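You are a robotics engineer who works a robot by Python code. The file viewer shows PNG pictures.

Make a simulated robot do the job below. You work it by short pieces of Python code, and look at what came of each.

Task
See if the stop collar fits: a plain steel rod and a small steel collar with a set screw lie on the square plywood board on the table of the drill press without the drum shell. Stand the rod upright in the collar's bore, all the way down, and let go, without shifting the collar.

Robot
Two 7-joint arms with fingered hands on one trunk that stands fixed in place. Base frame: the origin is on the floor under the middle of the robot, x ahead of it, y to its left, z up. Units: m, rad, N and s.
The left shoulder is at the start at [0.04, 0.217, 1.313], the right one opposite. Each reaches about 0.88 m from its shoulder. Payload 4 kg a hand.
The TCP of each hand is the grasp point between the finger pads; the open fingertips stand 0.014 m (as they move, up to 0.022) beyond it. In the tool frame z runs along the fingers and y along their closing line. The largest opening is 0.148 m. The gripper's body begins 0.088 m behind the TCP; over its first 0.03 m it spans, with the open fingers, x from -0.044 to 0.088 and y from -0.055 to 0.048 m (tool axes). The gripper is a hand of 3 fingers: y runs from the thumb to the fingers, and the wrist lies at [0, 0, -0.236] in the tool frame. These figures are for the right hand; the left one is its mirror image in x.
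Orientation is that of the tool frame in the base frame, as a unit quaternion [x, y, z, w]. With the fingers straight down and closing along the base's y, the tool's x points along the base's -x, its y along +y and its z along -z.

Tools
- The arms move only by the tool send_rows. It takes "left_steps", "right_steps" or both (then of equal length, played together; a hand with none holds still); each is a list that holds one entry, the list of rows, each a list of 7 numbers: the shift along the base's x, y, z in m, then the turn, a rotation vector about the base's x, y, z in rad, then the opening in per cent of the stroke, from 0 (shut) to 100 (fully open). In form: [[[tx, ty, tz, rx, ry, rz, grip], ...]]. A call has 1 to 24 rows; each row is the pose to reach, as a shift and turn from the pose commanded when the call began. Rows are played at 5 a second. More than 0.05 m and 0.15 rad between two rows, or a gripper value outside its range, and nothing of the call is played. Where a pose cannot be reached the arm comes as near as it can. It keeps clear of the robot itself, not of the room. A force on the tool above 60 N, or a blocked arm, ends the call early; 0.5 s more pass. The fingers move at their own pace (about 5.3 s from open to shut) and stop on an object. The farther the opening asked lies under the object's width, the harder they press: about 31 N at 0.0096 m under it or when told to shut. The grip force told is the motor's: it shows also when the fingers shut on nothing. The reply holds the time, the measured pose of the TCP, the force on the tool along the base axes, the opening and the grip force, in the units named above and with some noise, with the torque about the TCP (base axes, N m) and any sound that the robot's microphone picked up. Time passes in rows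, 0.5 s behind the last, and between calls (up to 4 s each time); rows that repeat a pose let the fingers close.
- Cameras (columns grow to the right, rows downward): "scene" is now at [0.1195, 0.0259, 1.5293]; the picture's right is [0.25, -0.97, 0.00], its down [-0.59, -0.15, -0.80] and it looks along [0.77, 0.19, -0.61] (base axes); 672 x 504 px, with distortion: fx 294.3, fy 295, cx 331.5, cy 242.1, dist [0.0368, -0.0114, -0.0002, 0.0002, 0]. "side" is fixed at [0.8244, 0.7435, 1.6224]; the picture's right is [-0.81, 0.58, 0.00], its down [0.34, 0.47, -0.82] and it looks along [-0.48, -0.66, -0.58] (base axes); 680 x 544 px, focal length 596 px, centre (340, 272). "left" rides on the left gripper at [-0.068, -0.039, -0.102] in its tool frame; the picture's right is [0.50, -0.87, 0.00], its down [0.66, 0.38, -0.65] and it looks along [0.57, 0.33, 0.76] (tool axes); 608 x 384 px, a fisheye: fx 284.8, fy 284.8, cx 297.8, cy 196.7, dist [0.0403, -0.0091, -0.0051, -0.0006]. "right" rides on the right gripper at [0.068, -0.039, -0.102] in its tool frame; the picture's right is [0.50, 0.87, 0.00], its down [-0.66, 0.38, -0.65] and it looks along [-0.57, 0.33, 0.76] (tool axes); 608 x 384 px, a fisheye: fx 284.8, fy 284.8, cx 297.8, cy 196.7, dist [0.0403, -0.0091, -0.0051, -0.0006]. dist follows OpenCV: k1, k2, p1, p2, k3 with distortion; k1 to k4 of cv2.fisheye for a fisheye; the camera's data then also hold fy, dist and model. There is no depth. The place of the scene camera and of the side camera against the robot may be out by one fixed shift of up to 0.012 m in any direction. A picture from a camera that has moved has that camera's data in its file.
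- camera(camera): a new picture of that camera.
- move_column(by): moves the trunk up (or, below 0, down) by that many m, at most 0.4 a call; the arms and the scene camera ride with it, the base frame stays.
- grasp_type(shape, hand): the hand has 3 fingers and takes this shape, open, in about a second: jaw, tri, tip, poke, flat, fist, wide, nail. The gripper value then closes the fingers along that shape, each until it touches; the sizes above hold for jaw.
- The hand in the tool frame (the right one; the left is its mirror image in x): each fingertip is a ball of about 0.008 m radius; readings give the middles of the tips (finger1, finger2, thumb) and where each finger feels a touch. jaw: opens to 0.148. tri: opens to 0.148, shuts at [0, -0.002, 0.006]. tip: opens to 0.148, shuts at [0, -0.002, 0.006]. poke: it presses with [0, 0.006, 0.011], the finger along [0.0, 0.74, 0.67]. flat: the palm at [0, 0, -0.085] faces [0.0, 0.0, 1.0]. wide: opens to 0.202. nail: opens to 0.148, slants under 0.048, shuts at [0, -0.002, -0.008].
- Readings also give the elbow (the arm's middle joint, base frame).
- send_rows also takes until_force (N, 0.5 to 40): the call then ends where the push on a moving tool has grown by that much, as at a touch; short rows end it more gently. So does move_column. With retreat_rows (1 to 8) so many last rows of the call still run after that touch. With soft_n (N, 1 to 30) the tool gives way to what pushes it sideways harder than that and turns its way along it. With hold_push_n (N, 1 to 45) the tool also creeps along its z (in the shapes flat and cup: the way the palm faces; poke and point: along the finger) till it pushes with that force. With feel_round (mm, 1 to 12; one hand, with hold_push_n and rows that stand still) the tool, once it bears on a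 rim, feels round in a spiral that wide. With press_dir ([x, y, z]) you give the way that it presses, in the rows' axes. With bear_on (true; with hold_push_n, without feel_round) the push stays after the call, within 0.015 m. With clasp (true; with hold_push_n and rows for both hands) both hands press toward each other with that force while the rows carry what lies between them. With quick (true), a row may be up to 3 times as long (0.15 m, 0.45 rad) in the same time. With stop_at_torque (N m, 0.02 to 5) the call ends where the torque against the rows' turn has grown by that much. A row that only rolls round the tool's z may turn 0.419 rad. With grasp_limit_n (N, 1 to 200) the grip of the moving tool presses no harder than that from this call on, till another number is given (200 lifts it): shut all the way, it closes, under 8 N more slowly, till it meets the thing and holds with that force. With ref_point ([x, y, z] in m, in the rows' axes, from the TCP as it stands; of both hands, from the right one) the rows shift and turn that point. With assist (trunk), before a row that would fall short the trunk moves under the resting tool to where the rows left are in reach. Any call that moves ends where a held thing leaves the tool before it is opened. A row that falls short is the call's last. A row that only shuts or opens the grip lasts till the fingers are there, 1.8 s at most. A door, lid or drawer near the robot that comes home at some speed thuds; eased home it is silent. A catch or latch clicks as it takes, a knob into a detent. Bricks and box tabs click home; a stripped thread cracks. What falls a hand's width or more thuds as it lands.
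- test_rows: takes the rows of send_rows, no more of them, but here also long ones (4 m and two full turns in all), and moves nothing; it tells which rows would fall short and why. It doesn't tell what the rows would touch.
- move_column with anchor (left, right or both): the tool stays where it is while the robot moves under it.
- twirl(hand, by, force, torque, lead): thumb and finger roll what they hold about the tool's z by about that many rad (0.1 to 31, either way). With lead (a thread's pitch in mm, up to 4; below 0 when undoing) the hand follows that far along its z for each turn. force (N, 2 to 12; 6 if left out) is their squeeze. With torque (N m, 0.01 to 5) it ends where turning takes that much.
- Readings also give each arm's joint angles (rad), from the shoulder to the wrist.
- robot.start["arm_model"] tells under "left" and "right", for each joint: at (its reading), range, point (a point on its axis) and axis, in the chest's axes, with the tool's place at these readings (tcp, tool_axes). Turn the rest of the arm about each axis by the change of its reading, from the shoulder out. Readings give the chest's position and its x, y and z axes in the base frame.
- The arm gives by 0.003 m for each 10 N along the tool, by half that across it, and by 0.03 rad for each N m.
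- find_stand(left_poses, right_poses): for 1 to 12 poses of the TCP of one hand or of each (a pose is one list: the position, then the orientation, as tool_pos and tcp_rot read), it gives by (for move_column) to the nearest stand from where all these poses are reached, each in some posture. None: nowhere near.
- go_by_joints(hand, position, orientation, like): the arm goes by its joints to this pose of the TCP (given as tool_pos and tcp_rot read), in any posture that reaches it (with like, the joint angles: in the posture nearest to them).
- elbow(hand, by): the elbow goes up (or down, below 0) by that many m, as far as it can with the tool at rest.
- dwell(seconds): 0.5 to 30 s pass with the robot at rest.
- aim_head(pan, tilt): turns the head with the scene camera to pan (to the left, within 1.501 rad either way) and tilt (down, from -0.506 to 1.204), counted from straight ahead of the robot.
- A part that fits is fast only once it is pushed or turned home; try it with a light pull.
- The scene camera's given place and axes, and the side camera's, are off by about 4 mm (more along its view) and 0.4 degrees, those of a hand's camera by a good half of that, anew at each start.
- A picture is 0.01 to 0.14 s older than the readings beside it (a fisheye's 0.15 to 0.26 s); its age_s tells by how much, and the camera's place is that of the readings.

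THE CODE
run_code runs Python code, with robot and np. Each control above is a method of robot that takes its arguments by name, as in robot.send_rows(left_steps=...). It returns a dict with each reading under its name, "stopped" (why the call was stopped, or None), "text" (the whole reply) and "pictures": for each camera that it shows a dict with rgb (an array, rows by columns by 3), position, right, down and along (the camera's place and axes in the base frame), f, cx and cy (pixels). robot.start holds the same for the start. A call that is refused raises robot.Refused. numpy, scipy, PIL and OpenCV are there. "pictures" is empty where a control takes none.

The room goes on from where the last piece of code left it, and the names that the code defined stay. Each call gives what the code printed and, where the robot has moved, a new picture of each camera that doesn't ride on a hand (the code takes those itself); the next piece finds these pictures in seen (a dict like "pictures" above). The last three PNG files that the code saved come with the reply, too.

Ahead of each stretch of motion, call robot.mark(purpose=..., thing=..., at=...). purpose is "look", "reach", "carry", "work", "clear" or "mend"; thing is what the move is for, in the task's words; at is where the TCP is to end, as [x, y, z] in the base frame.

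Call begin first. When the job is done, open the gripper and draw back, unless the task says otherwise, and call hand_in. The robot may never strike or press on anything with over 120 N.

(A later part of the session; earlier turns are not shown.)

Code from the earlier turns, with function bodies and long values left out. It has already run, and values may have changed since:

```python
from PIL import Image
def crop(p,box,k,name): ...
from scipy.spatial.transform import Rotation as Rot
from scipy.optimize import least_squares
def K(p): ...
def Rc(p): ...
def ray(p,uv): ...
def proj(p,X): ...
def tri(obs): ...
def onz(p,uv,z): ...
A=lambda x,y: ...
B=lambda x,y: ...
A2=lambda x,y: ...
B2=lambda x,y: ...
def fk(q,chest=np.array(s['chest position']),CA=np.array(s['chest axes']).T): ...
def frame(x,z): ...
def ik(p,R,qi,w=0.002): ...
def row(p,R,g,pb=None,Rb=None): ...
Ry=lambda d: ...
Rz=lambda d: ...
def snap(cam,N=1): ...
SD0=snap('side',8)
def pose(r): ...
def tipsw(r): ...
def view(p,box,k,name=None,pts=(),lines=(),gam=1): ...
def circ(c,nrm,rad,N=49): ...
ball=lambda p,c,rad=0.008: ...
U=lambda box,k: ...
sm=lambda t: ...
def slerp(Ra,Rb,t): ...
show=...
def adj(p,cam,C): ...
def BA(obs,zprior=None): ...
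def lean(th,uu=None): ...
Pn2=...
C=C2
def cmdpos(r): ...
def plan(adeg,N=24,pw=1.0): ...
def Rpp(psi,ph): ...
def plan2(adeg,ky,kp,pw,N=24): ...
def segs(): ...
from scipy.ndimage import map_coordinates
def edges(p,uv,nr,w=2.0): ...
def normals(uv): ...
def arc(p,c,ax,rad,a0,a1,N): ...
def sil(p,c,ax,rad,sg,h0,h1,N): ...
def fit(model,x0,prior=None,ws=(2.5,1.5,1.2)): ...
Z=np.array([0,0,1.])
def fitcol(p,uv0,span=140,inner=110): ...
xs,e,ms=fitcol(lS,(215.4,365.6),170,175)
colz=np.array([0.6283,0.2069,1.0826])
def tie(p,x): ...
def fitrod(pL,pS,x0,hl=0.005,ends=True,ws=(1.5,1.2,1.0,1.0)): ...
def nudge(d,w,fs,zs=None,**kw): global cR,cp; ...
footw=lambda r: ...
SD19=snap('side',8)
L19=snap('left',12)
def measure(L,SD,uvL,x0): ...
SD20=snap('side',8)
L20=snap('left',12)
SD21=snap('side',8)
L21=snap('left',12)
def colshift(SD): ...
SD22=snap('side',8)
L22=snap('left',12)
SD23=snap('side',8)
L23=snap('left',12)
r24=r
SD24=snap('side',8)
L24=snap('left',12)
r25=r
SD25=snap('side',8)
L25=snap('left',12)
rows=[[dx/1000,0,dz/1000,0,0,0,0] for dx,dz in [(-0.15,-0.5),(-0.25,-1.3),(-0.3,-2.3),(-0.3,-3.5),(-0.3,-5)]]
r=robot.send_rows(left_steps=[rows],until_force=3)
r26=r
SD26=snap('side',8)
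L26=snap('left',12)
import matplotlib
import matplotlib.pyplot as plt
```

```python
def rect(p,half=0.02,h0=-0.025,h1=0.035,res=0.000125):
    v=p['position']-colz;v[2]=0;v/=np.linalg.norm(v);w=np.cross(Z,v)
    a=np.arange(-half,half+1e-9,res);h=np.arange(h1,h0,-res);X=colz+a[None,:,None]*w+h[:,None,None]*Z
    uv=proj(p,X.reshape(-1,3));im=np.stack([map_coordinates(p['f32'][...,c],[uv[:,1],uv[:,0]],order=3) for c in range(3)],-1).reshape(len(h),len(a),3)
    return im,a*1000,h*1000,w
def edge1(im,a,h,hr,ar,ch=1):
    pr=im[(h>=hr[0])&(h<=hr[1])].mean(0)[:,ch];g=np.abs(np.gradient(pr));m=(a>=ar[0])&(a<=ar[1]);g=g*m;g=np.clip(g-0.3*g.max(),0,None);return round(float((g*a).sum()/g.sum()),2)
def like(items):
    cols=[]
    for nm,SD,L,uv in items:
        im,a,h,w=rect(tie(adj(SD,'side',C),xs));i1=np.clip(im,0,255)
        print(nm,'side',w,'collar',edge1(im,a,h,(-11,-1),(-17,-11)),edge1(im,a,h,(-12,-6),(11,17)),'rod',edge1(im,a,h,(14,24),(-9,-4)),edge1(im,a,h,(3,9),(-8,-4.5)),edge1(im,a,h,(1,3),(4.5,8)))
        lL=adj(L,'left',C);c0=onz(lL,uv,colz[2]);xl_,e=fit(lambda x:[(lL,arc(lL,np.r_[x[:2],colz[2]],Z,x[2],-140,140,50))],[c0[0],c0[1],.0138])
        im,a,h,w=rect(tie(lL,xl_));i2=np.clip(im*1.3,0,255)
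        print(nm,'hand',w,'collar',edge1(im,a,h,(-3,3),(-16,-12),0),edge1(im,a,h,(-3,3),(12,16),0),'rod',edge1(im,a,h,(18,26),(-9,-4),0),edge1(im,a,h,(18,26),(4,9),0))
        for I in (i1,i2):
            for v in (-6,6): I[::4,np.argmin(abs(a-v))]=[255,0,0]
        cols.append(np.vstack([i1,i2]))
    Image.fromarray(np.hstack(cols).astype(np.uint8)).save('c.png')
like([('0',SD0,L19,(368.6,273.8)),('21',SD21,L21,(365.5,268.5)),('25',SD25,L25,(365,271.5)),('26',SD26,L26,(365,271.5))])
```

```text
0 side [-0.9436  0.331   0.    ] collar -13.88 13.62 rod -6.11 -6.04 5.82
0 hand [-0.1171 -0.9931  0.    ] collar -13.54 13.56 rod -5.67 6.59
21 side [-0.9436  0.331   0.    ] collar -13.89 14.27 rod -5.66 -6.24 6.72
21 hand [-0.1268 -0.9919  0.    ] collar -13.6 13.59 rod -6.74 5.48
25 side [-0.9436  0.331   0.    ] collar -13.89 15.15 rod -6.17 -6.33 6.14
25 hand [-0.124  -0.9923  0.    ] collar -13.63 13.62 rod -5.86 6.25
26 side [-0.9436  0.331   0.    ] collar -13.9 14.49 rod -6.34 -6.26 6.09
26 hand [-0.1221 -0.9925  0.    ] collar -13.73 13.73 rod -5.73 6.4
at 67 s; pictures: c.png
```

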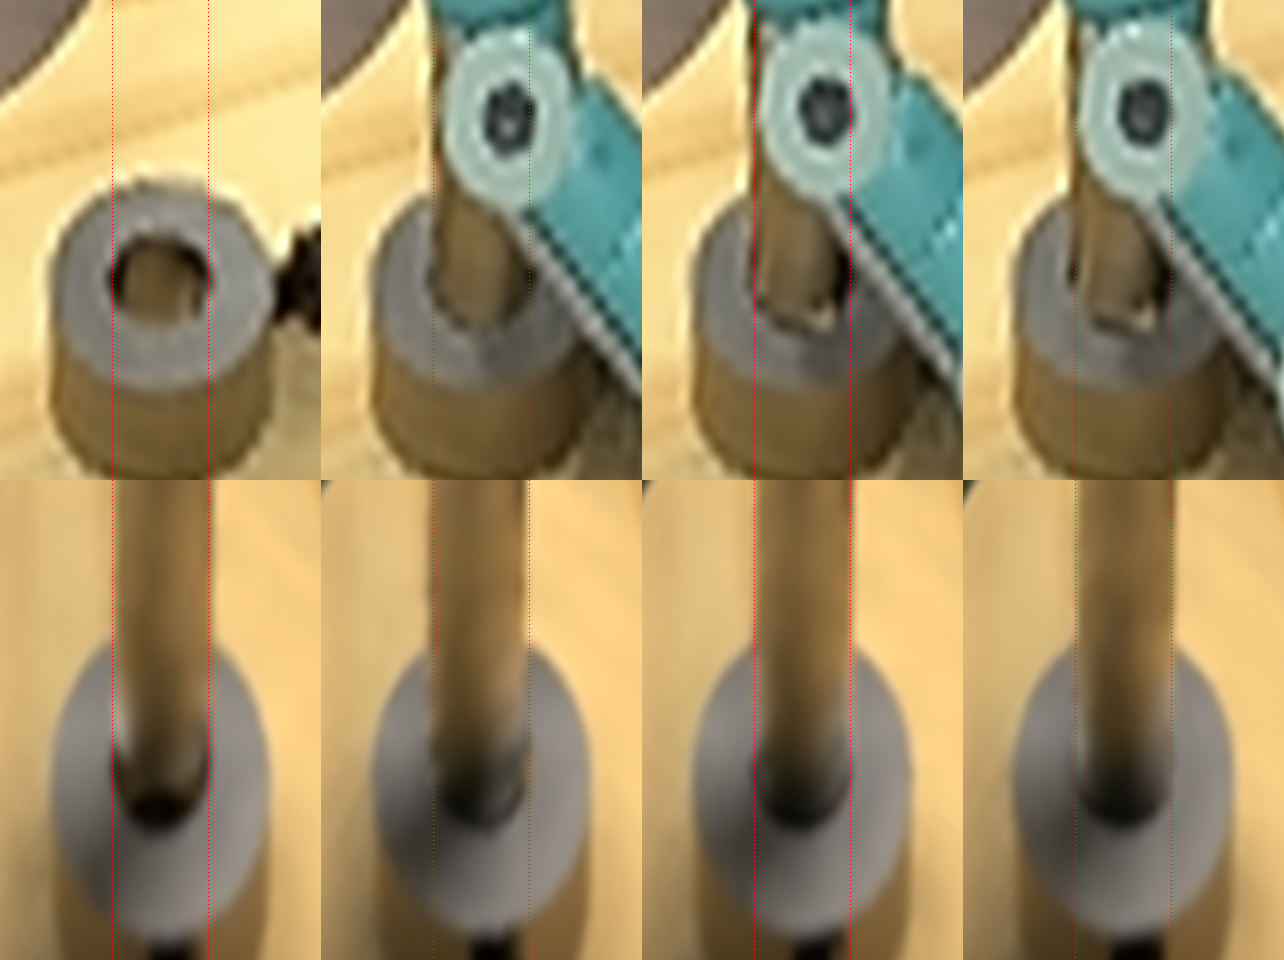

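```python
from scipy.ndimage import gaussian_filter,spline_filter
def hp(p):
    if 'hp' not in p:
        g=np.log(p['f32'].mean(-1)+10);p['hp']=spline_filter(gaussian_filter(g,0.7)-gaussian_filter(g,3))
    return p['hp']
def track(pa,pb,uv,rad,d0=(0,0)):
    yy,xx=np.mgrid[-rad:rad+1,-rad:rad+1];m=xx**2+yy**2<=rad*rad;X=xx[m]+uv[0];Y=yy[m]+uv[1]
    a=map_coordinates(hp(pa),[Y,X],prefilter=False)
    return least_squares(lambda d:map_coordinates(hp(pb),[Y+d[1],X+d[0]],prefilter=False)-a,d0,diff_step=None,x_scale=1).x
# hand-fixed features seen by the side camera (state 26) and world features seen by the hand camera
g_=U((190,280),11);p26,R26=pose(r26);pS=tie(adj(SD26,'side',C),xs)
lL=adj(L26,'left',C);pL=tie(lL,np.array([0.6267,0.2099]))
def onplane(p,uv,P,nrm):
    d=ray(p,uv);return p['position']+d*((P-p['position'])@nrm)/(d@nrm)
ty=R26.apply([0,1,0]);FS=[]
for uv,yt in [(g_(282,806),0.027),(g_(541,978),0.04),(g_(263,234),-0.028),(g_(515,112),-0.05),(g_(476,408),0.04),(g_(234,502),0.027)]:
    FS.append((uv,onplane(pS,uv,colz+yt*ty,ty)))
FS.append(((290,320),onplane(pS,(290,320),colz+.05*ty,ty)));FS.append(((291,245),onplane(pS,(291,245),colz-.035*ty,ty)))
FL_=[(tuple(proj(pL,X)),X,rad) for X,rad in [(Pn2['h5'],6),(Pn2['h4'],6),(Pn2['h3'],6)]]
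uvs=U((315,225),12)(905,890);FL_.append((uvs,onz(pL,uvs,1.078),12))
print([f[0] for f in FL_])
for nm,SD,L in [('21',SD21,L21),('22',SD22,L22),('23',SD23,L23),('25',SD25,L25),('24',SD24,L24),('20',SD20,L20)]:
    ds=[track(SD26,SD,uv,6) for uv,X in FS];dl=[track(L26,L,uv,rad) for uv,X,rad in FL_]
    def f(x):
        Rm=Rot.from_rotvec(x[3:]);res=[]
        for i,((uv,X),d) in enumerate(zip(FS,ds)): res+=list((proj(pS,colz+Rm.apply(X-colz)+x[:3])-proj(pS,X)-d)*(0.1 if i==6 else 1))
        for (uv,X,rad),d in zip(FL_,dl): res+=list(proj(pL,colz+Rm.inv().apply(X-colz-x[:3]))-proj(pL,X)-d)
        return res
    so=least_squares(f,np.zeros(6),x_scale=1e-3,loss='soft_l1',f_scale=.1)
    print(nm,'hand at foot rel. 26 mm',so.x[:3]*1000,'rot deg',np.degrees(so.x[3:]),'rms',np.sqrt(np.mean(so.fun**2)).round(2),'rod top in hand view',track(L26,L,(245,100),11))
view(L26,(180,60,450,330),4,'a.png')
```

```text
[(np.float64(302.0393059356466), np.float64(139.2536942727375)), (np.float64(333.94830888186726), np.float64(123.18175022564682)), (np.float64(369.8293728554947), np.float64(124.38908073711137)), (389.9583333333333, 298.7083333333333)]
21 hand at foot rel. 26 mm [-0.2886  1.8575  0.2969] rot deg [ 0.4339  0.0702 -0.0308] rms 0.34 rod top in hand view [-1.2121  1.8295]
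22 hand at foot rel. 26 mm [0.5037 0.813  0.1279] rot deg [ 0.5218  0.025  -0.0852] rms 0.22 rod top in hand view [-0.2622 -0.4889]
23 hand at foot rel. 26 mm [-0.3167  1.5507  0.4851] rot deg [ 0.4168  0.1622 -0.0204] rms 0.24 rod top in hand view [-0.6035  0.988 ]
25 hand at foot rel. 26 mm [0.0629 0.2659 0.5943] rot deg [-0.0869 -0.1187 -0.0169] rms 0.16 rod top in hand view [-0.1294  0.8705]
24 hand at foot rel. 26 mm [-1.8199  0.5242  1.1755] rot deg [-0.1176  0.0859 -0.0547] rms 0.44 rod top in hand view [-0.1109  0.9118]
20 hand at foot rel. 26 mm [-1.3471  1.7929  2.1765] rot deg [ 0.199  -0.0615 -0.1353] rms 0.62 rod top in hand view [-1.3124  2.9971]
at 67 s; pictures: a.png
```

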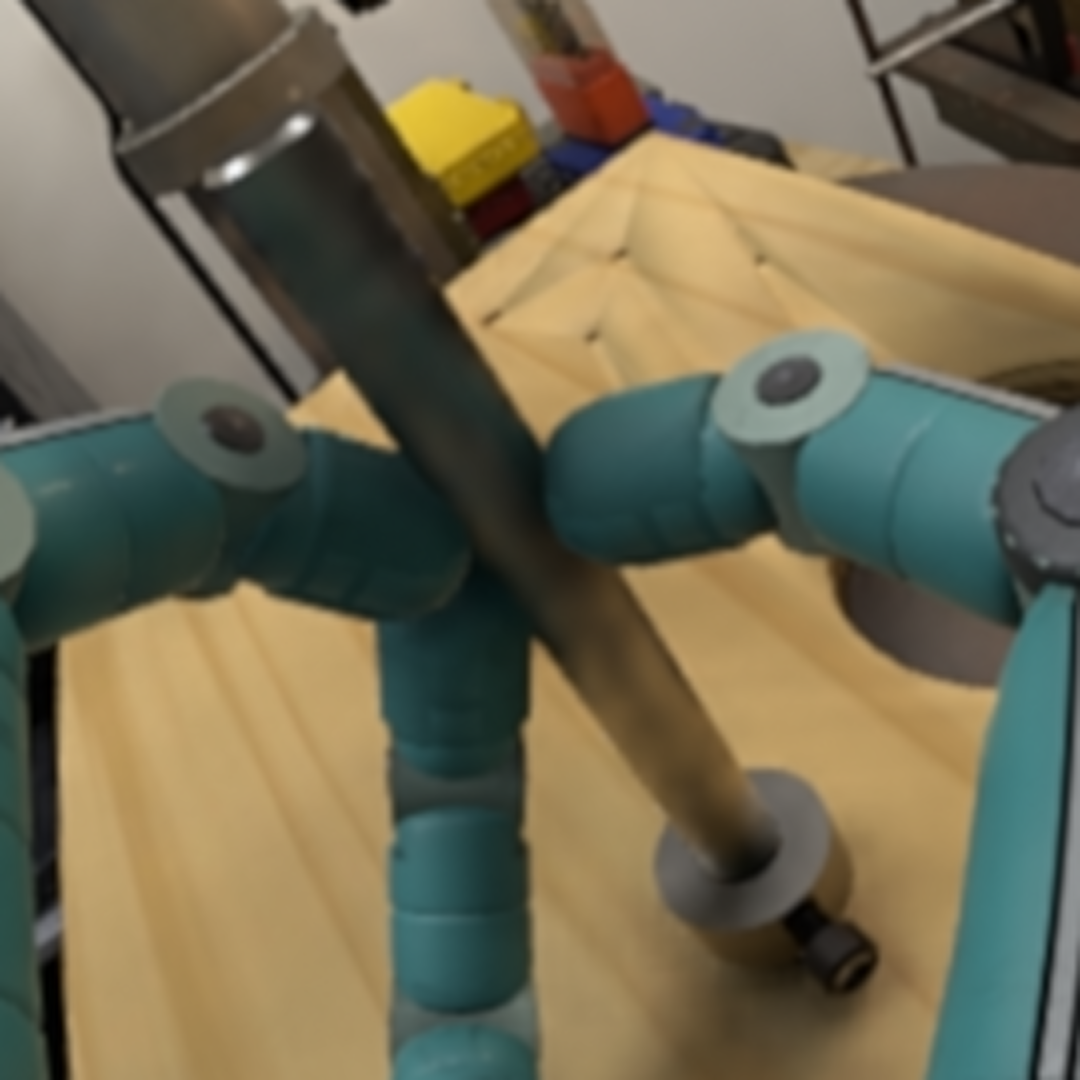

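```python
ft=np.array([0.069,-0.0085,-0.0082])
def rock(seq,r0,**kw):
    fv=pose(r0)[1].apply(ft);rows=[]
    for wx,wy,dx,dy,dz in seq:
        w=np.array([wx,wy,0]);d=np.array([dx,dy,dz])/1000+fv-Rot.from_rotvec(w).apply(fv);rows.append([*map(float,d),*map(float,w),0])
    return robot.send_rows(left_steps=[rows],**kw)
robot.mark(purpose='work',thing='steel rod',at=[0.640,0.2115,1.140])
seq=[(0.012,0,0,0.2,0),(0.028,0,0,0.45,0),(0.044,0,0,0.55,0),(0.057,0,0,0.5,0),(0.062,0,0,0.2,0),(0.06,0,0,-0.3,0),(0.055,0,0,-0.8,0),(0.048,0,0,-1.1,0)]
r=rock(seq,r26,hold_push_n=1.5,press_dir=[0,0,-1]);show(r);r27=r
print('foot moved',footw(r27)-footw(r26),(pose(r27)[1]*pose(r26)[1].inv()).as_rotvec())
SC27=snap('scene',8);SD27=snap('side',8);L27=snap('left',12)
view(L27,(180,60,450,330),4,'a.png');view(SD27,(190,280,250,390),11,'b.png');print(colshift(SD27)-colshift(SD0))
view(L27,(315,225,405,310),12,'c.png')
```

```text
time_s: 69.0
left_tool_pos: [0.6387, 0.2073, 1.1512]
left_tcp_rot: [0.183, 0.685, -0.149, 0.689]
left_contact_force: [-0.1, 0.0, 0.5]
left_moment: [0.04, -0.03, 0.02]
left_finger_gap: 0.0125
left_gripper_force: 10.5
left_shape: nail
left_fingertips: [[-0.0059, 0.0059, -0.0101], [0.0064, 0.0073, -0.011], [-0.0003, -0.017, -0.0089]]
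left_touch: [[-0.0039, 0.0013, -0.0077], [0.0038, 0.002, -0.0076], [0.0005, -0.0121, -0.008]]
left_joint angles: [0.45, 0.682, -0.408, 1.906, -2.653, 0.485, -1.522]
left_elbow: [0.1918, 0.4381, 1.069]
left joints allow a turn about the tool's z of: [1.745, -4.014]
chest position: [0.005, 0.0011, 1.315]
chest axes: [[1.0, 0.0, -0.0038], [0.0, 1.0, -0.001], [0.0038, 0.001, 1.0]]
foot moved [-0.0013  0.0004 -0.0013] [ 0.0518 -0.0024  0.0028]
[ 0.0171 -0.0419]
at 69 s; pictures: scene, side, a.png, b.png, c.png
```

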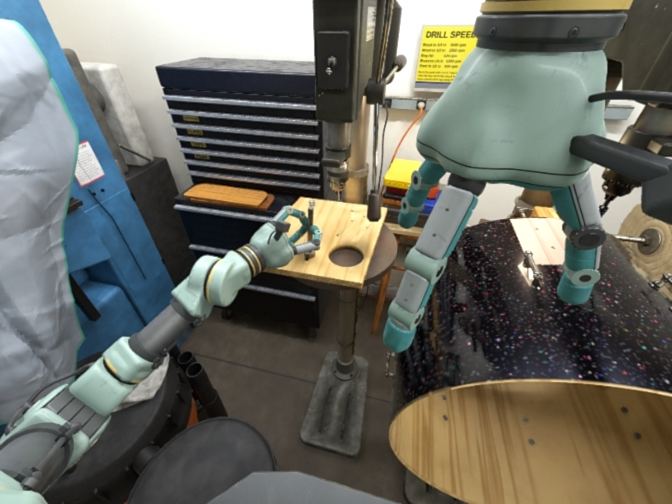

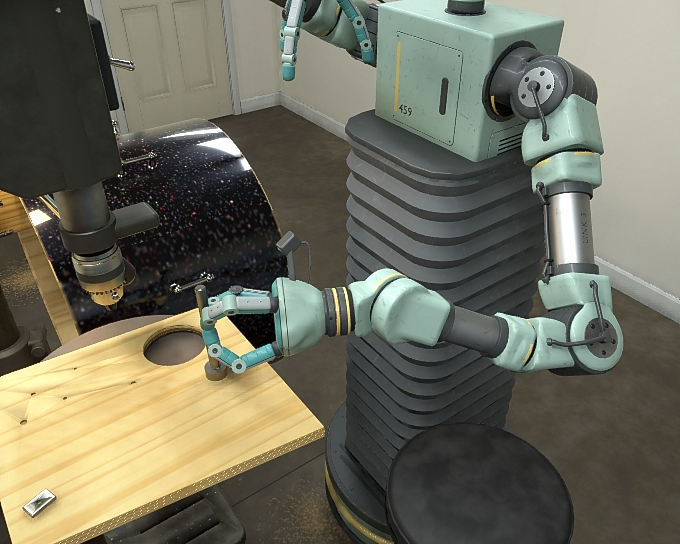

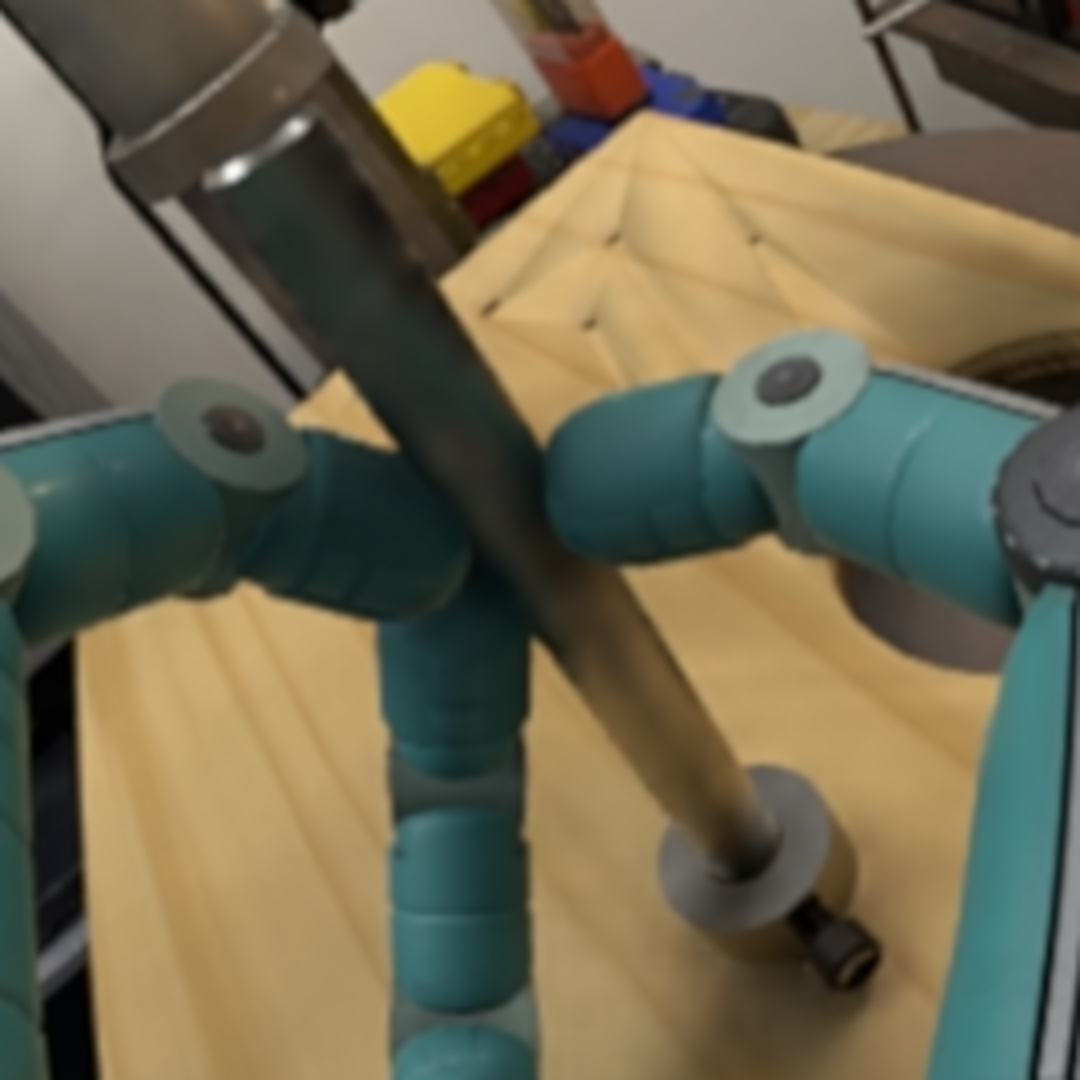

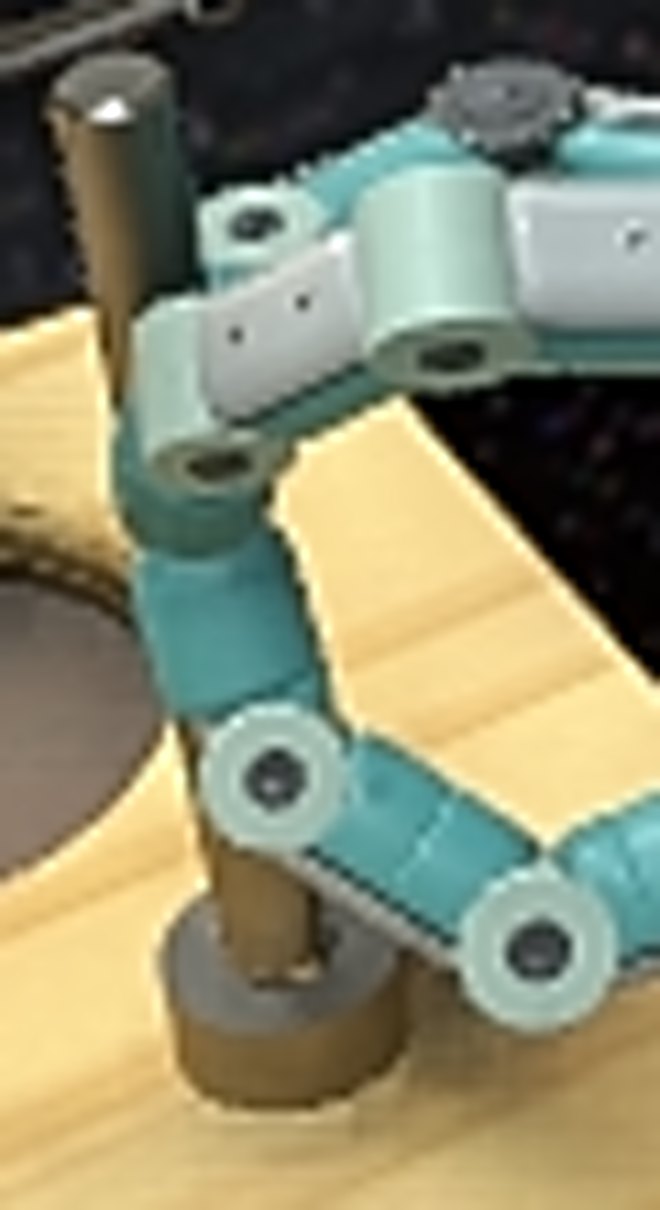

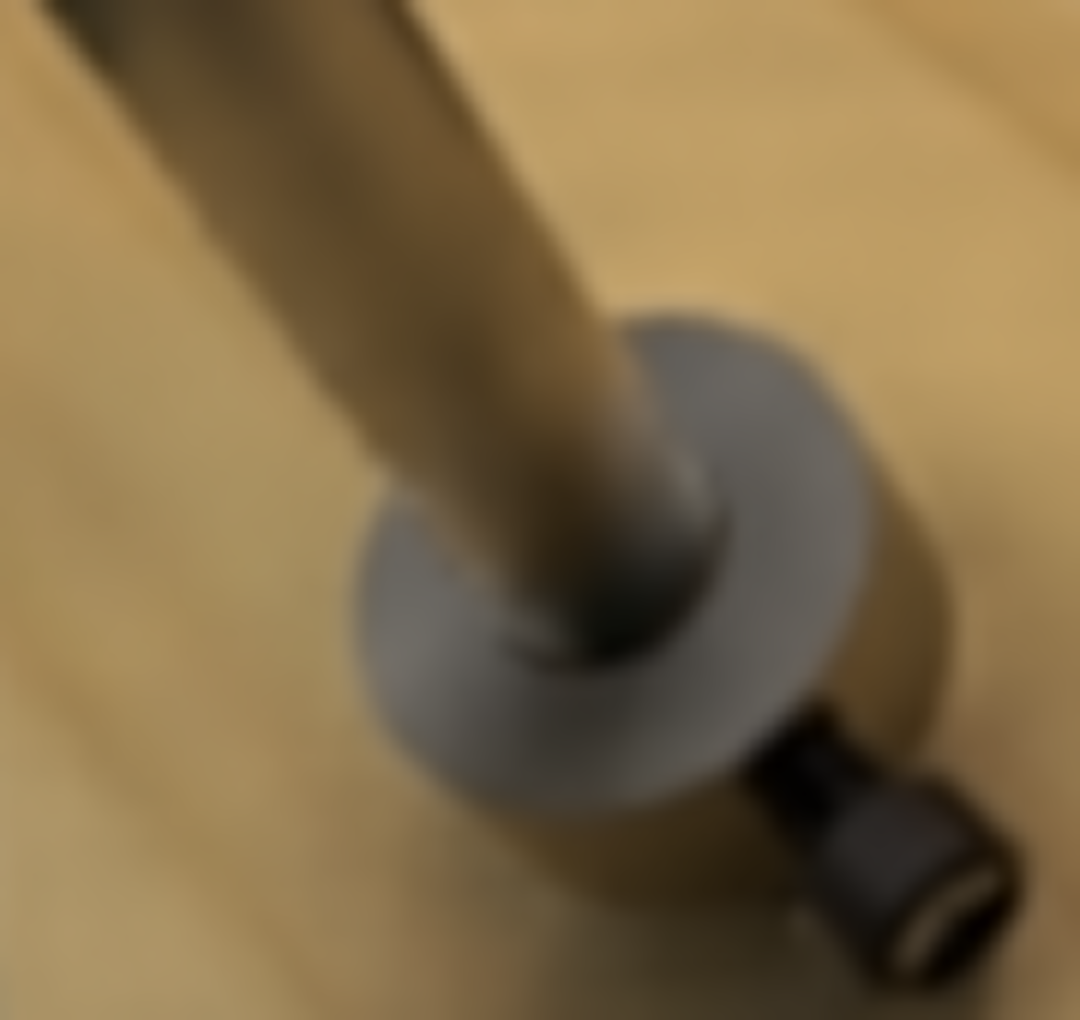

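```python
def measure2(L,SD,uvL,x0,h=0.0,draw=True):
    lL=adj(L,'left',C);c0=onz(lL,uvL,colz[2])
    xl,e=fit(lambda x:[(lL,arc(lL,np.r_[x[:2],colz[2]],Z,x[2],-140,140,70))],[c0[0],c0[1],.0138])
    pL=tie(lL,xl);cs=(colshift(SD)-colshift(SD0))/1000;pS=tie(adj(SD,'side',C),xs[:2]+cs)
    def mr(x):
        c=np.r_[x[:2],colz[2]];ax=np.r_[x[2:4],1];ax=ax/np.linalg.norm(ax)
        return [(pL,sil(pL,c,ax,x[4],1,.018,h+0.050,30)),(pL,sil(pL,c,ax,x[4],-1,.018,h+0.050,30)),
           (pL,sil(pL,c,ax,x[4],1,h+0.078,h+0.096,18)),(pL,sil(pL,c,ax,x[4],-1,h+0.087,h+0.094,10)),
           (pS,sil(pS,c,ax,.0063,-1,0.013,h+0.028,16)),(pS,sil(pS,c,ax,.0063,-1,h+0.078,h+0.090,14))]
    x,e=fit(mr,[colz[0]+x0[0],colz[1]+x0[1],x0[2],x0[3],.0061],ws=(2,1.4,1.0,1.0))
    print('offset mm',(x[:2]-colz[:2])*1000,'tilt',np.degrees(x[2:4]),x[4:],round(e,2),'collar',cs*1000,'uv',proj(lL,np.r_[xl[:2],colz[2]]))
    if draw:
        M=mr(x)
        view(pL,(315,225,405,310),12,'a.png',lines=[X for p,X in M if p is pL]+[circ(colz,Z,xl[2])],gam=.7)
        view(pS,(190,280,240,387),12,'b.png',lines=[X for p,X in M if p is pS])
    return x
for nm,L,SD,t in [('21',L21,SD21,(0,.0008,.006,-.01)),('22',L22,SD22,(0,.0008,.017,-.025)),('24',L24,SD24,(-.0013,0,.003,-.01)),('25',L25,SD25,(0,0,.006,-.012)),('26',L26,SD26,(0,0,.006,-.015))]:
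    print(nm,end=' ');measure2(L,SD,(365,271),t,draw=False)
x27=measure2(L27,SD27,(365.3,271),(0,0.0002,.004,-.066))
like([('19',SD19,L19,(368.6,273.8)),('24',SD24,L24,(365,271)),('26',SD26,L26,(365,271.5)),('27',SD27,L27,(365,271.5))])
```

```text
21 offset mm [0.0486 0.8435] tilt [ 0.3579 -0.608 ] [0.0061] 0.14 collar [-0.0145 -0.0112] uv [366.9595 269.2876]
22 offset mm [0.2278 0.7394] tilt [ 1.0431 -1.4465] [0.0061] 0.14 collar [-0.0138  0.0413] uv [366.2553 271.3522]
24 offset mm [-1.3634  0.0537] tilt [ 0.2911 -0.5972] [0.0061] 0.12 collar [-0.0151  0.0125] uv [364.3279 270.3929]
25 offset mm [0.2685 0.0182] tilt [ 0.3871 -0.6633] [0.0061] 0.12 collar [-0.0098  0.0409] uv [365.5679 271.6579]
26 offset mm [ 0.4134 -0.0568] tilt [ 0.4318 -0.8853] [0.0061] 0.13 collar [-0.0063  0.0313] uv [364.6222 271.327 ]
offset mm [0.5076 0.1128] tilt [-0.0362 -3.5829] [0.0061] 0.13 collar [ 0.0171 -0.0419] uv [365.1076 271.0008]
19 side [-0.9436  0.331   0.    ] collar -13.87 13.16 rod -6.01 -5.34 5.89
19 hand [-0.1171 -0.9931  0.    ] collar -13.54 13.56 rod -5.67 6.59
24 side [-0.9436  0.331   0.    ] collar -13.89 13.32 rod -5.18 -5.18 7.28
24 hand [-0.1245 -0.9922  0.    ] collar -13.64 13.6 rod -5.85 6.51
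26 side [-0.9436  0.331   0.    ] collar -13.9 14.49 rod -6.34 -6.26 6.09
26 hand [-0.1221 -0.9925  0.    ] collar -13.73 13.73 rod -5.73 6.4
27 side [-0.9436  0.331   0.    ] collar -13.9 13.75 rod -7.03 -6.53 4.99
27 hand [-0.0571 -0.9984  0.    ] collar -13.79 13.69 rod -4.99 7.36
at 69 s; pictures: a.png, b.png, c.png
```

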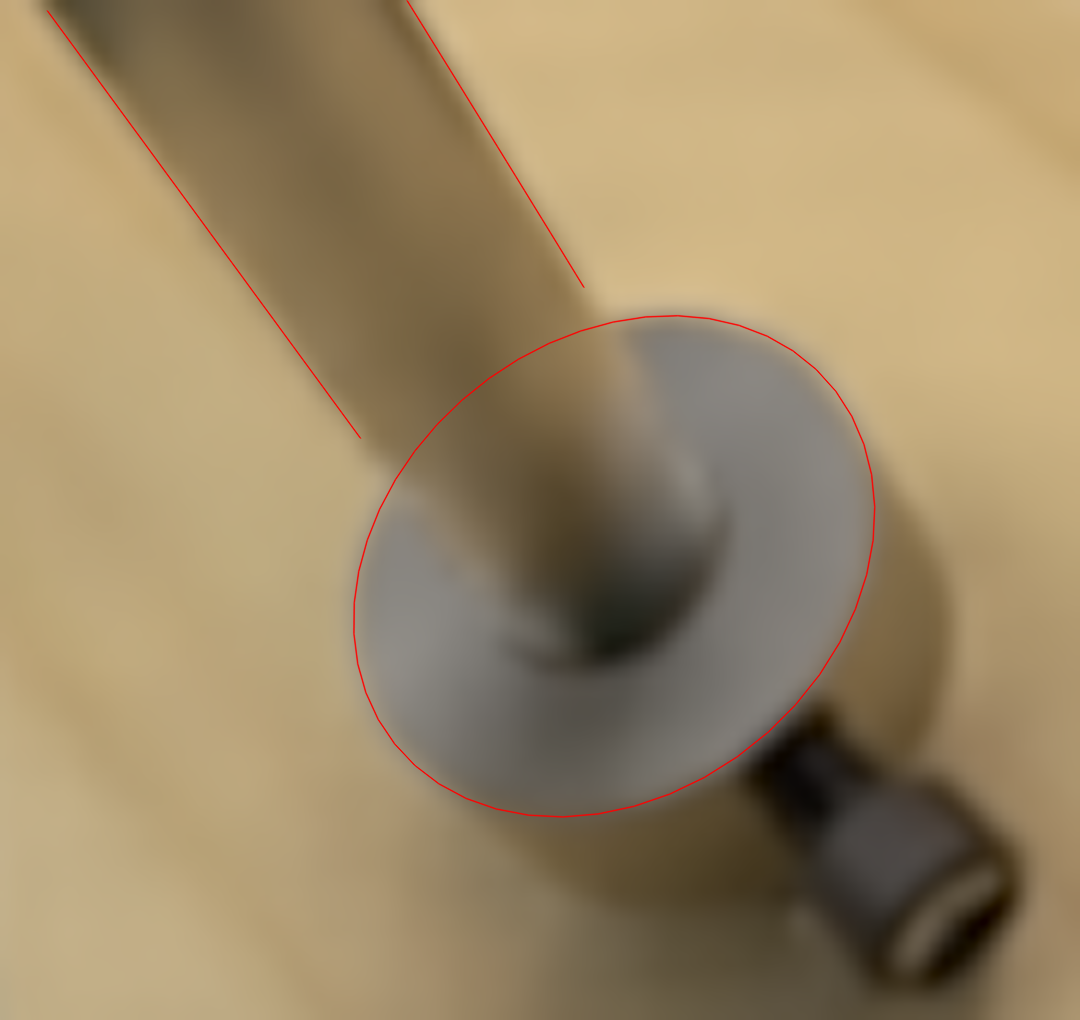

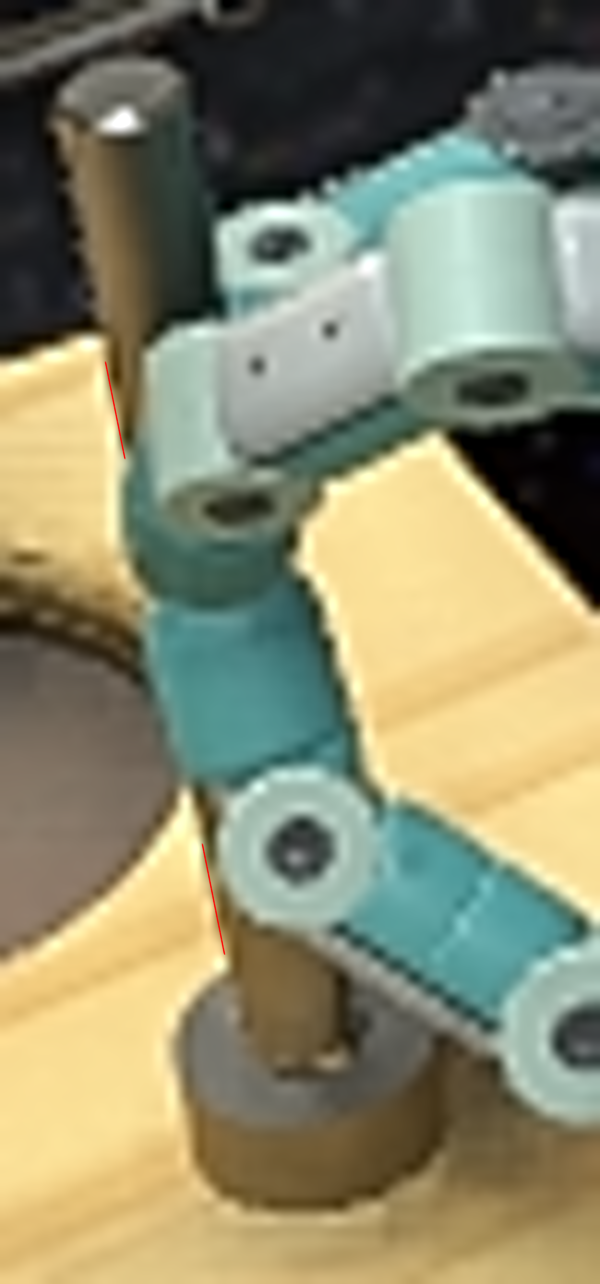

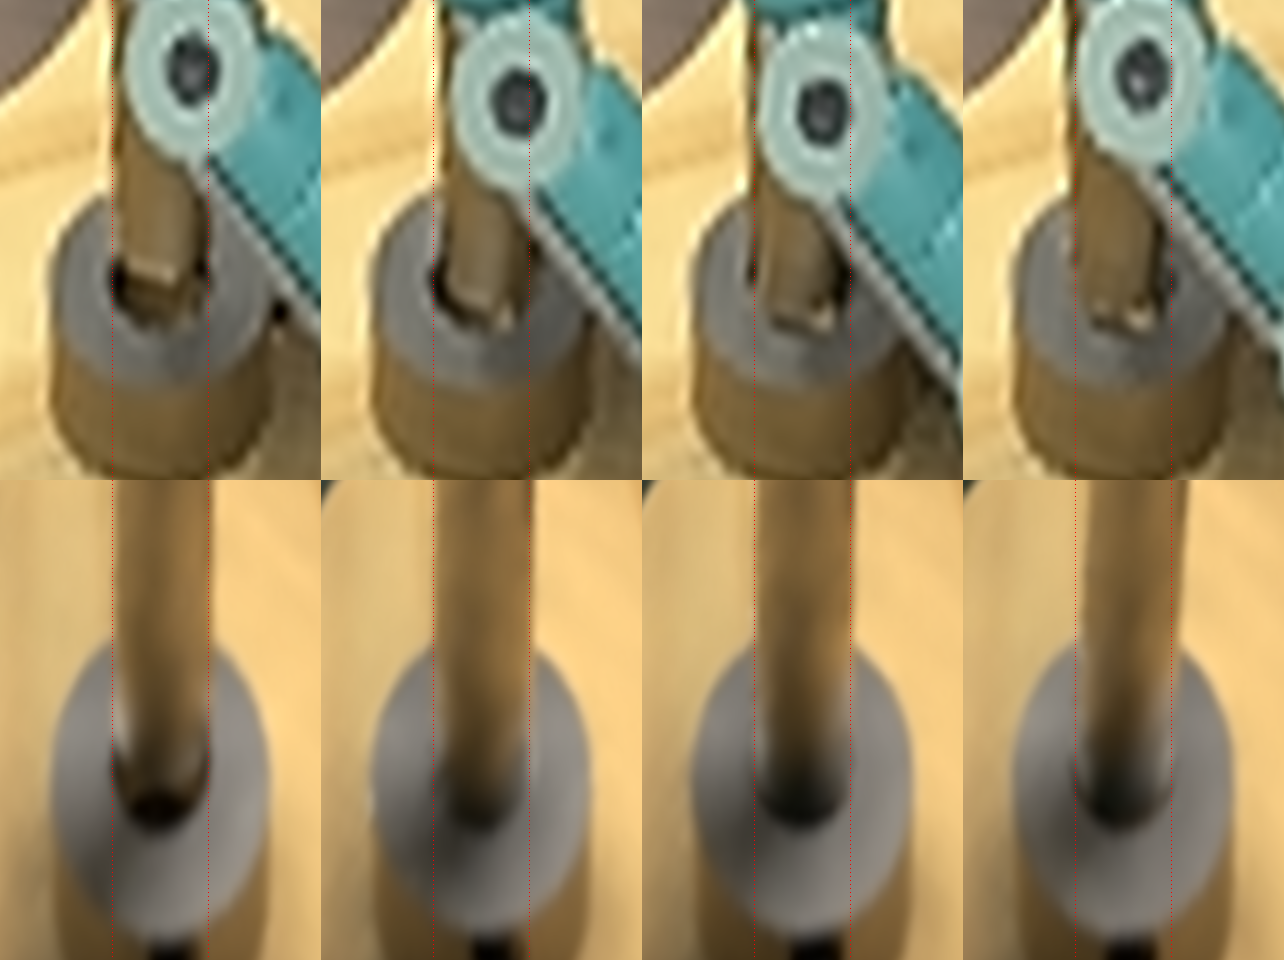

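```python
seq=[(-0.002,-0.012,-0.2,0,0),(-0.008,-0.027,-0.5,0,0),(-0.018,-0.042,-0.8,0,0),(-0.03,-0.052,-1.1,0,0),(-0.04,-0.056,-1.4,0,0),(-0.046,-0.054,-1.7,0,0),(-0.048,-0.05,-1.9,0,0)]
r=rock(seq,r27,hold_push_n=1.0,press_dir=[0,0,-1]);show(r);r28=r
print('foot moved',footw(r28)-footw(r27),(pose(r28)[1]*pose(r27)[1].inv()).as_rotvec())
SC28=snap('scene',8);SD28=snap('side',8);L28=snap('left',12)
x28=measure2(L28,SD28,(365,270),(0,0,-.055,-.018));view(SD28,(195,335,240,387),20,'c.png')
```

```text
time_s: 70.8
left_tool_pos: [0.6339, 0.2101, 1.1505]
left_tcp_rot: [0.169, 0.664, -0.163, 0.71]
left_contact_force: [0.4, -0.9, -1.0]
left_moment: [0.04, -0.03, 0.0]
left_finger_gap: 0.0125
left_gripper_force: 9.8
left_shape: nail
left_fingertips: [[-0.0059, 0.0059, -0.0101], [0.0064, 0.0073, -0.011], [-0.0003, -0.017, -0.0089]]
left_touch: [[-0.0031, 0.0025, -0.008], [0.0037, 0.0023, -0.0084], [-0.0001, -0.0117, -0.0083]]
left_joint angles: [0.4, 0.665, -0.38, 1.894, -2.618, 0.37, -1.511]
left_elbow: [0.1817, 0.4328, 1.0568]
left joints allow a turn about the tool's z of: [1.745, -4.189]
chest position: [0.0053, 0.0012, 1.315]
chest axes: [[1.0, 0.0, -0.0041], [0.0, 1.0, -0.0012], [0.0041, 0.0012, 1.0]]
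foot moved [-0.0014 -0.0008 -0.001 ] [-0.0524 -0.0484 -0.0015]
offset mm [-0.2121 -0.1409] tilt [-3.2537 -0.719 ] [0.0061] 0.18 collar [-0.8725 -0.8708] uv [362.7768 269.4397]
at 71 s; pictures: scene, side, a.png, b.png, c.png
```

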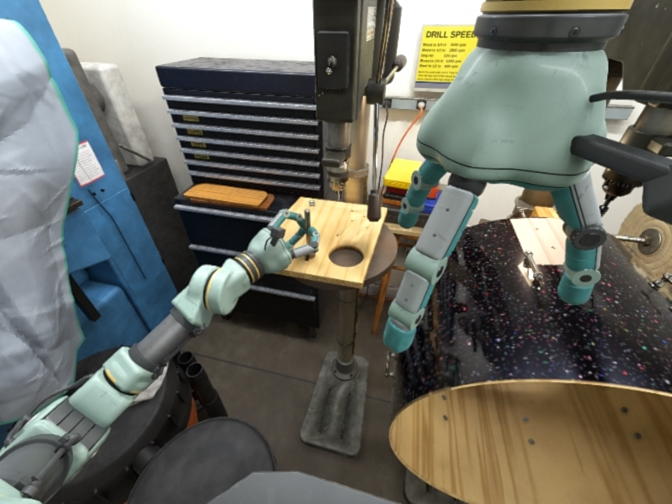

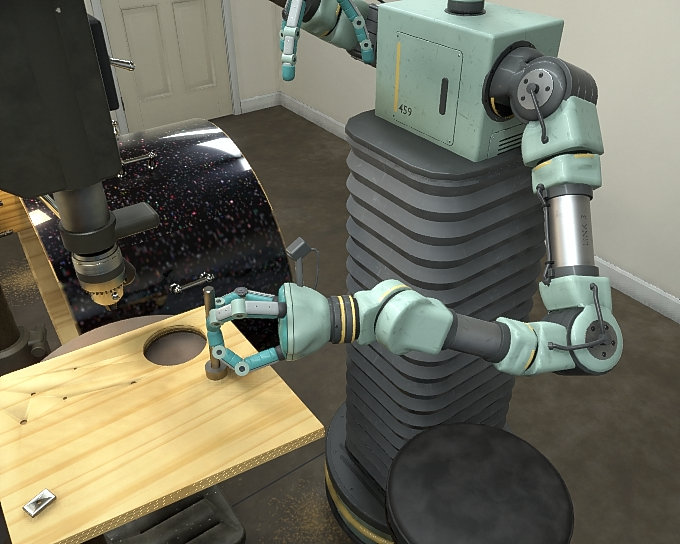

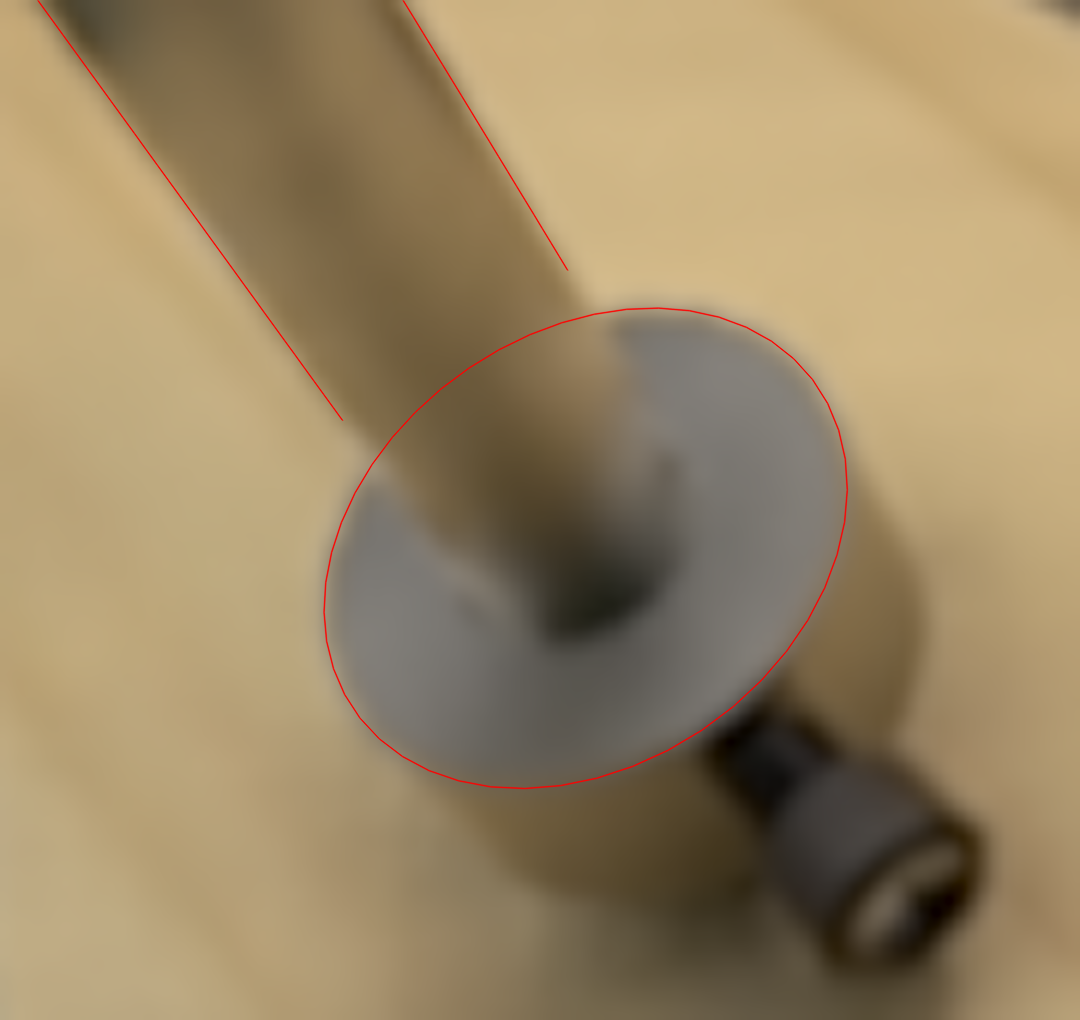

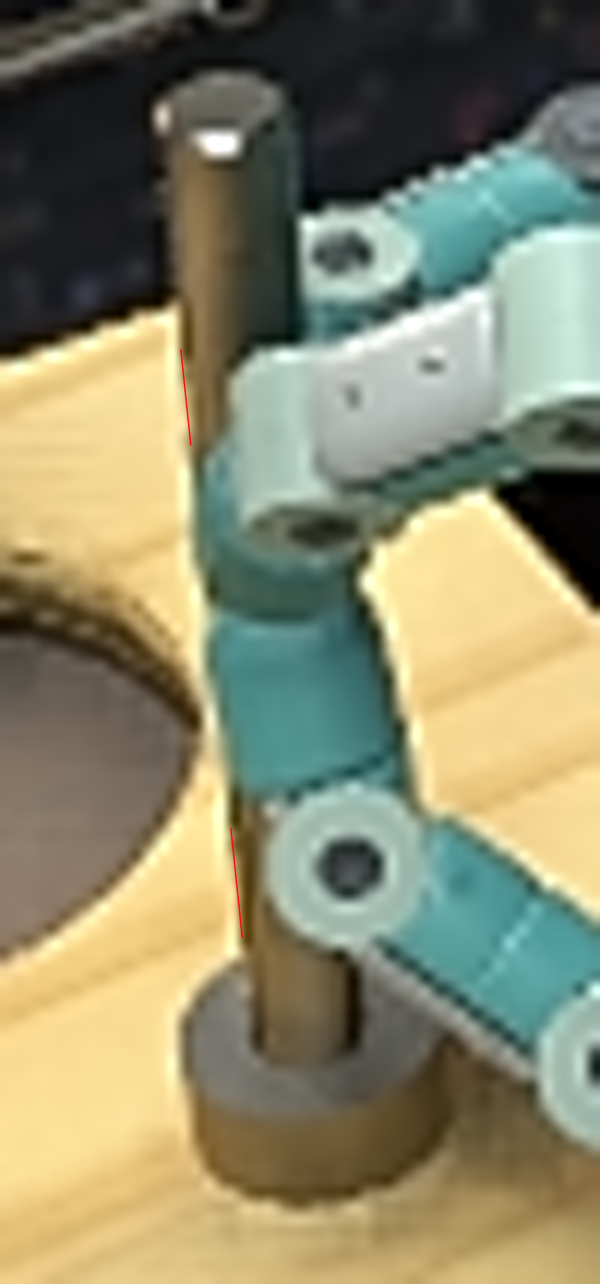

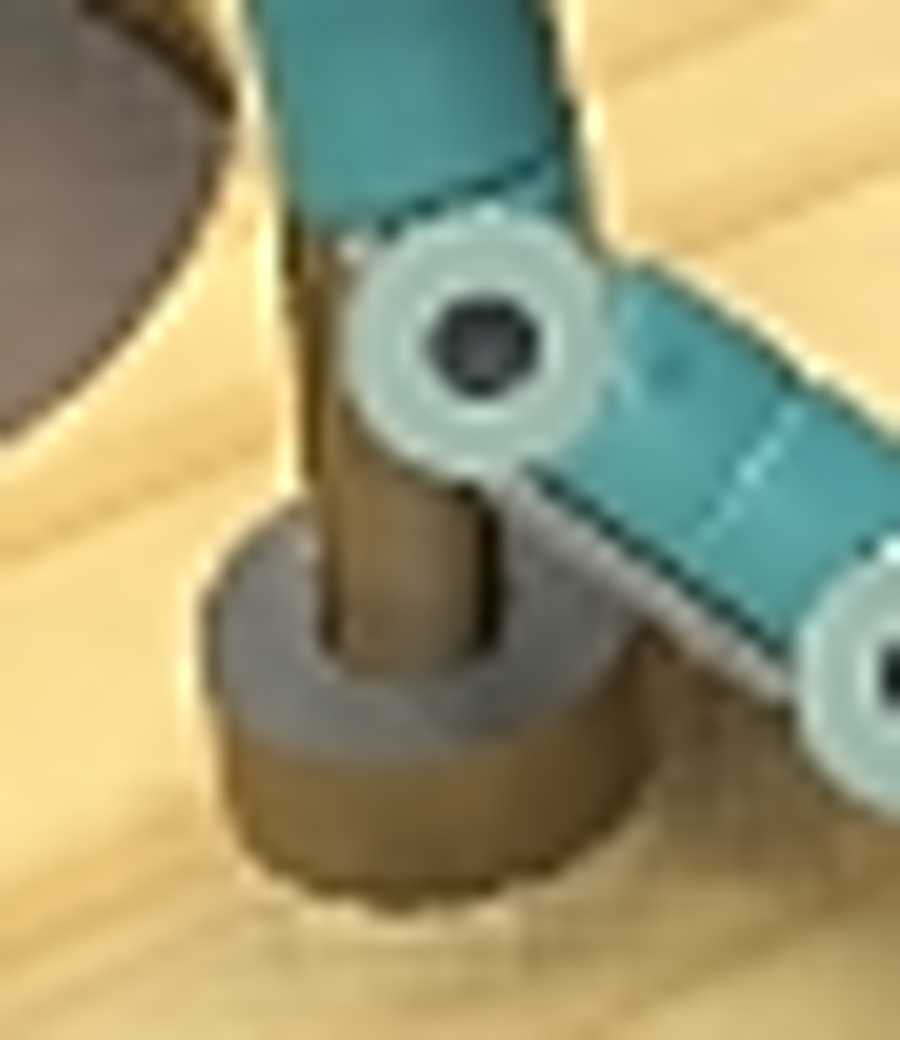

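```python
robot.mark(purpose='carry',thing='steel rod',at=[0.6385,0.2115,1.139])
seq=[(-0.012*f,0.055*f,0.5*f,0.5*f,-dz) for f,dz in [(0.05,1),(0.2,2.2),(0.45,3.4),(0.7,4.6),(0.9,5.8),(1,7),(1,8.3),(1,9.6),(1,10.8),(1,11.8),(1,12.8),(1,13.8),(1,14.8)]]
r=rock(seq,r28,until_force=3.0);show(r);r29=r
print('foot moved',footw(r29)-footw(r28),(pose(r29)[1]*pose(r28)[1].inv()).as_rotvec(),'from rim',footw(r29)-footw(r26))
SC29=snap('scene',8);SD29=snap('side',8);L29=snap('left',12)
print(colshift(SD29)-colshift(SD0))
view(L29,(180,60,450,330),4,'a.png');view(SD29,(185,280,275,390),10,'b.png')
```

```text
time_s: 74.0
left_tool_pos: [0.6377, 0.2109, 1.14]
left_tcp_rot: [0.16, 0.68, -0.173, 0.694]
left_contact_force: [-0.3, -0.4, -0.1]
left_moment: [0.01, 0.0, 0.03]
left_finger_gap: 0.0125
left_gripper_force: 9.9
left_shape: nail
left_fingertips: [[-0.0059, 0.0059, -0.0101], [0.0064, 0.0073, -0.011], [-0.0003, -0.017, -0.0089]]
left_touch: [[-0.0042, 0.002, -0.0081], [0.005, 0.0016, -0.0084], [-0.0002, -0.0115, -0.008]]
left_joint angles: [0.398, 0.646, -0.363, 1.871, -2.552, 0.415, -1.581]
left_elbow: [0.1814, 0.4284, 1.0526]
left joints allow a turn about the tool's z of: [1.92, -4.014]
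chest position: [0.0049, 0.0014, 1.3143]
chest axes: [[1.0, 0.0, -0.0039], [0.0, 1.0, -0.0011], [0.0039, 0.0011, 1.0]]
stopped in row 13 (left hand): the force on the tool changed by as much as was asked; the commanded pose now lies on the row's line, as far along as the tool got
foot moved [ 0.0003 -0.0003 -0.01  ] [-0.0154  0.0503 -0.0021] from rim [-0.0025 -0.0007 -0.0122]
[-1.1181 -1.148 ]
at 74 s; pictures: scene, side, a.png, b.png
```

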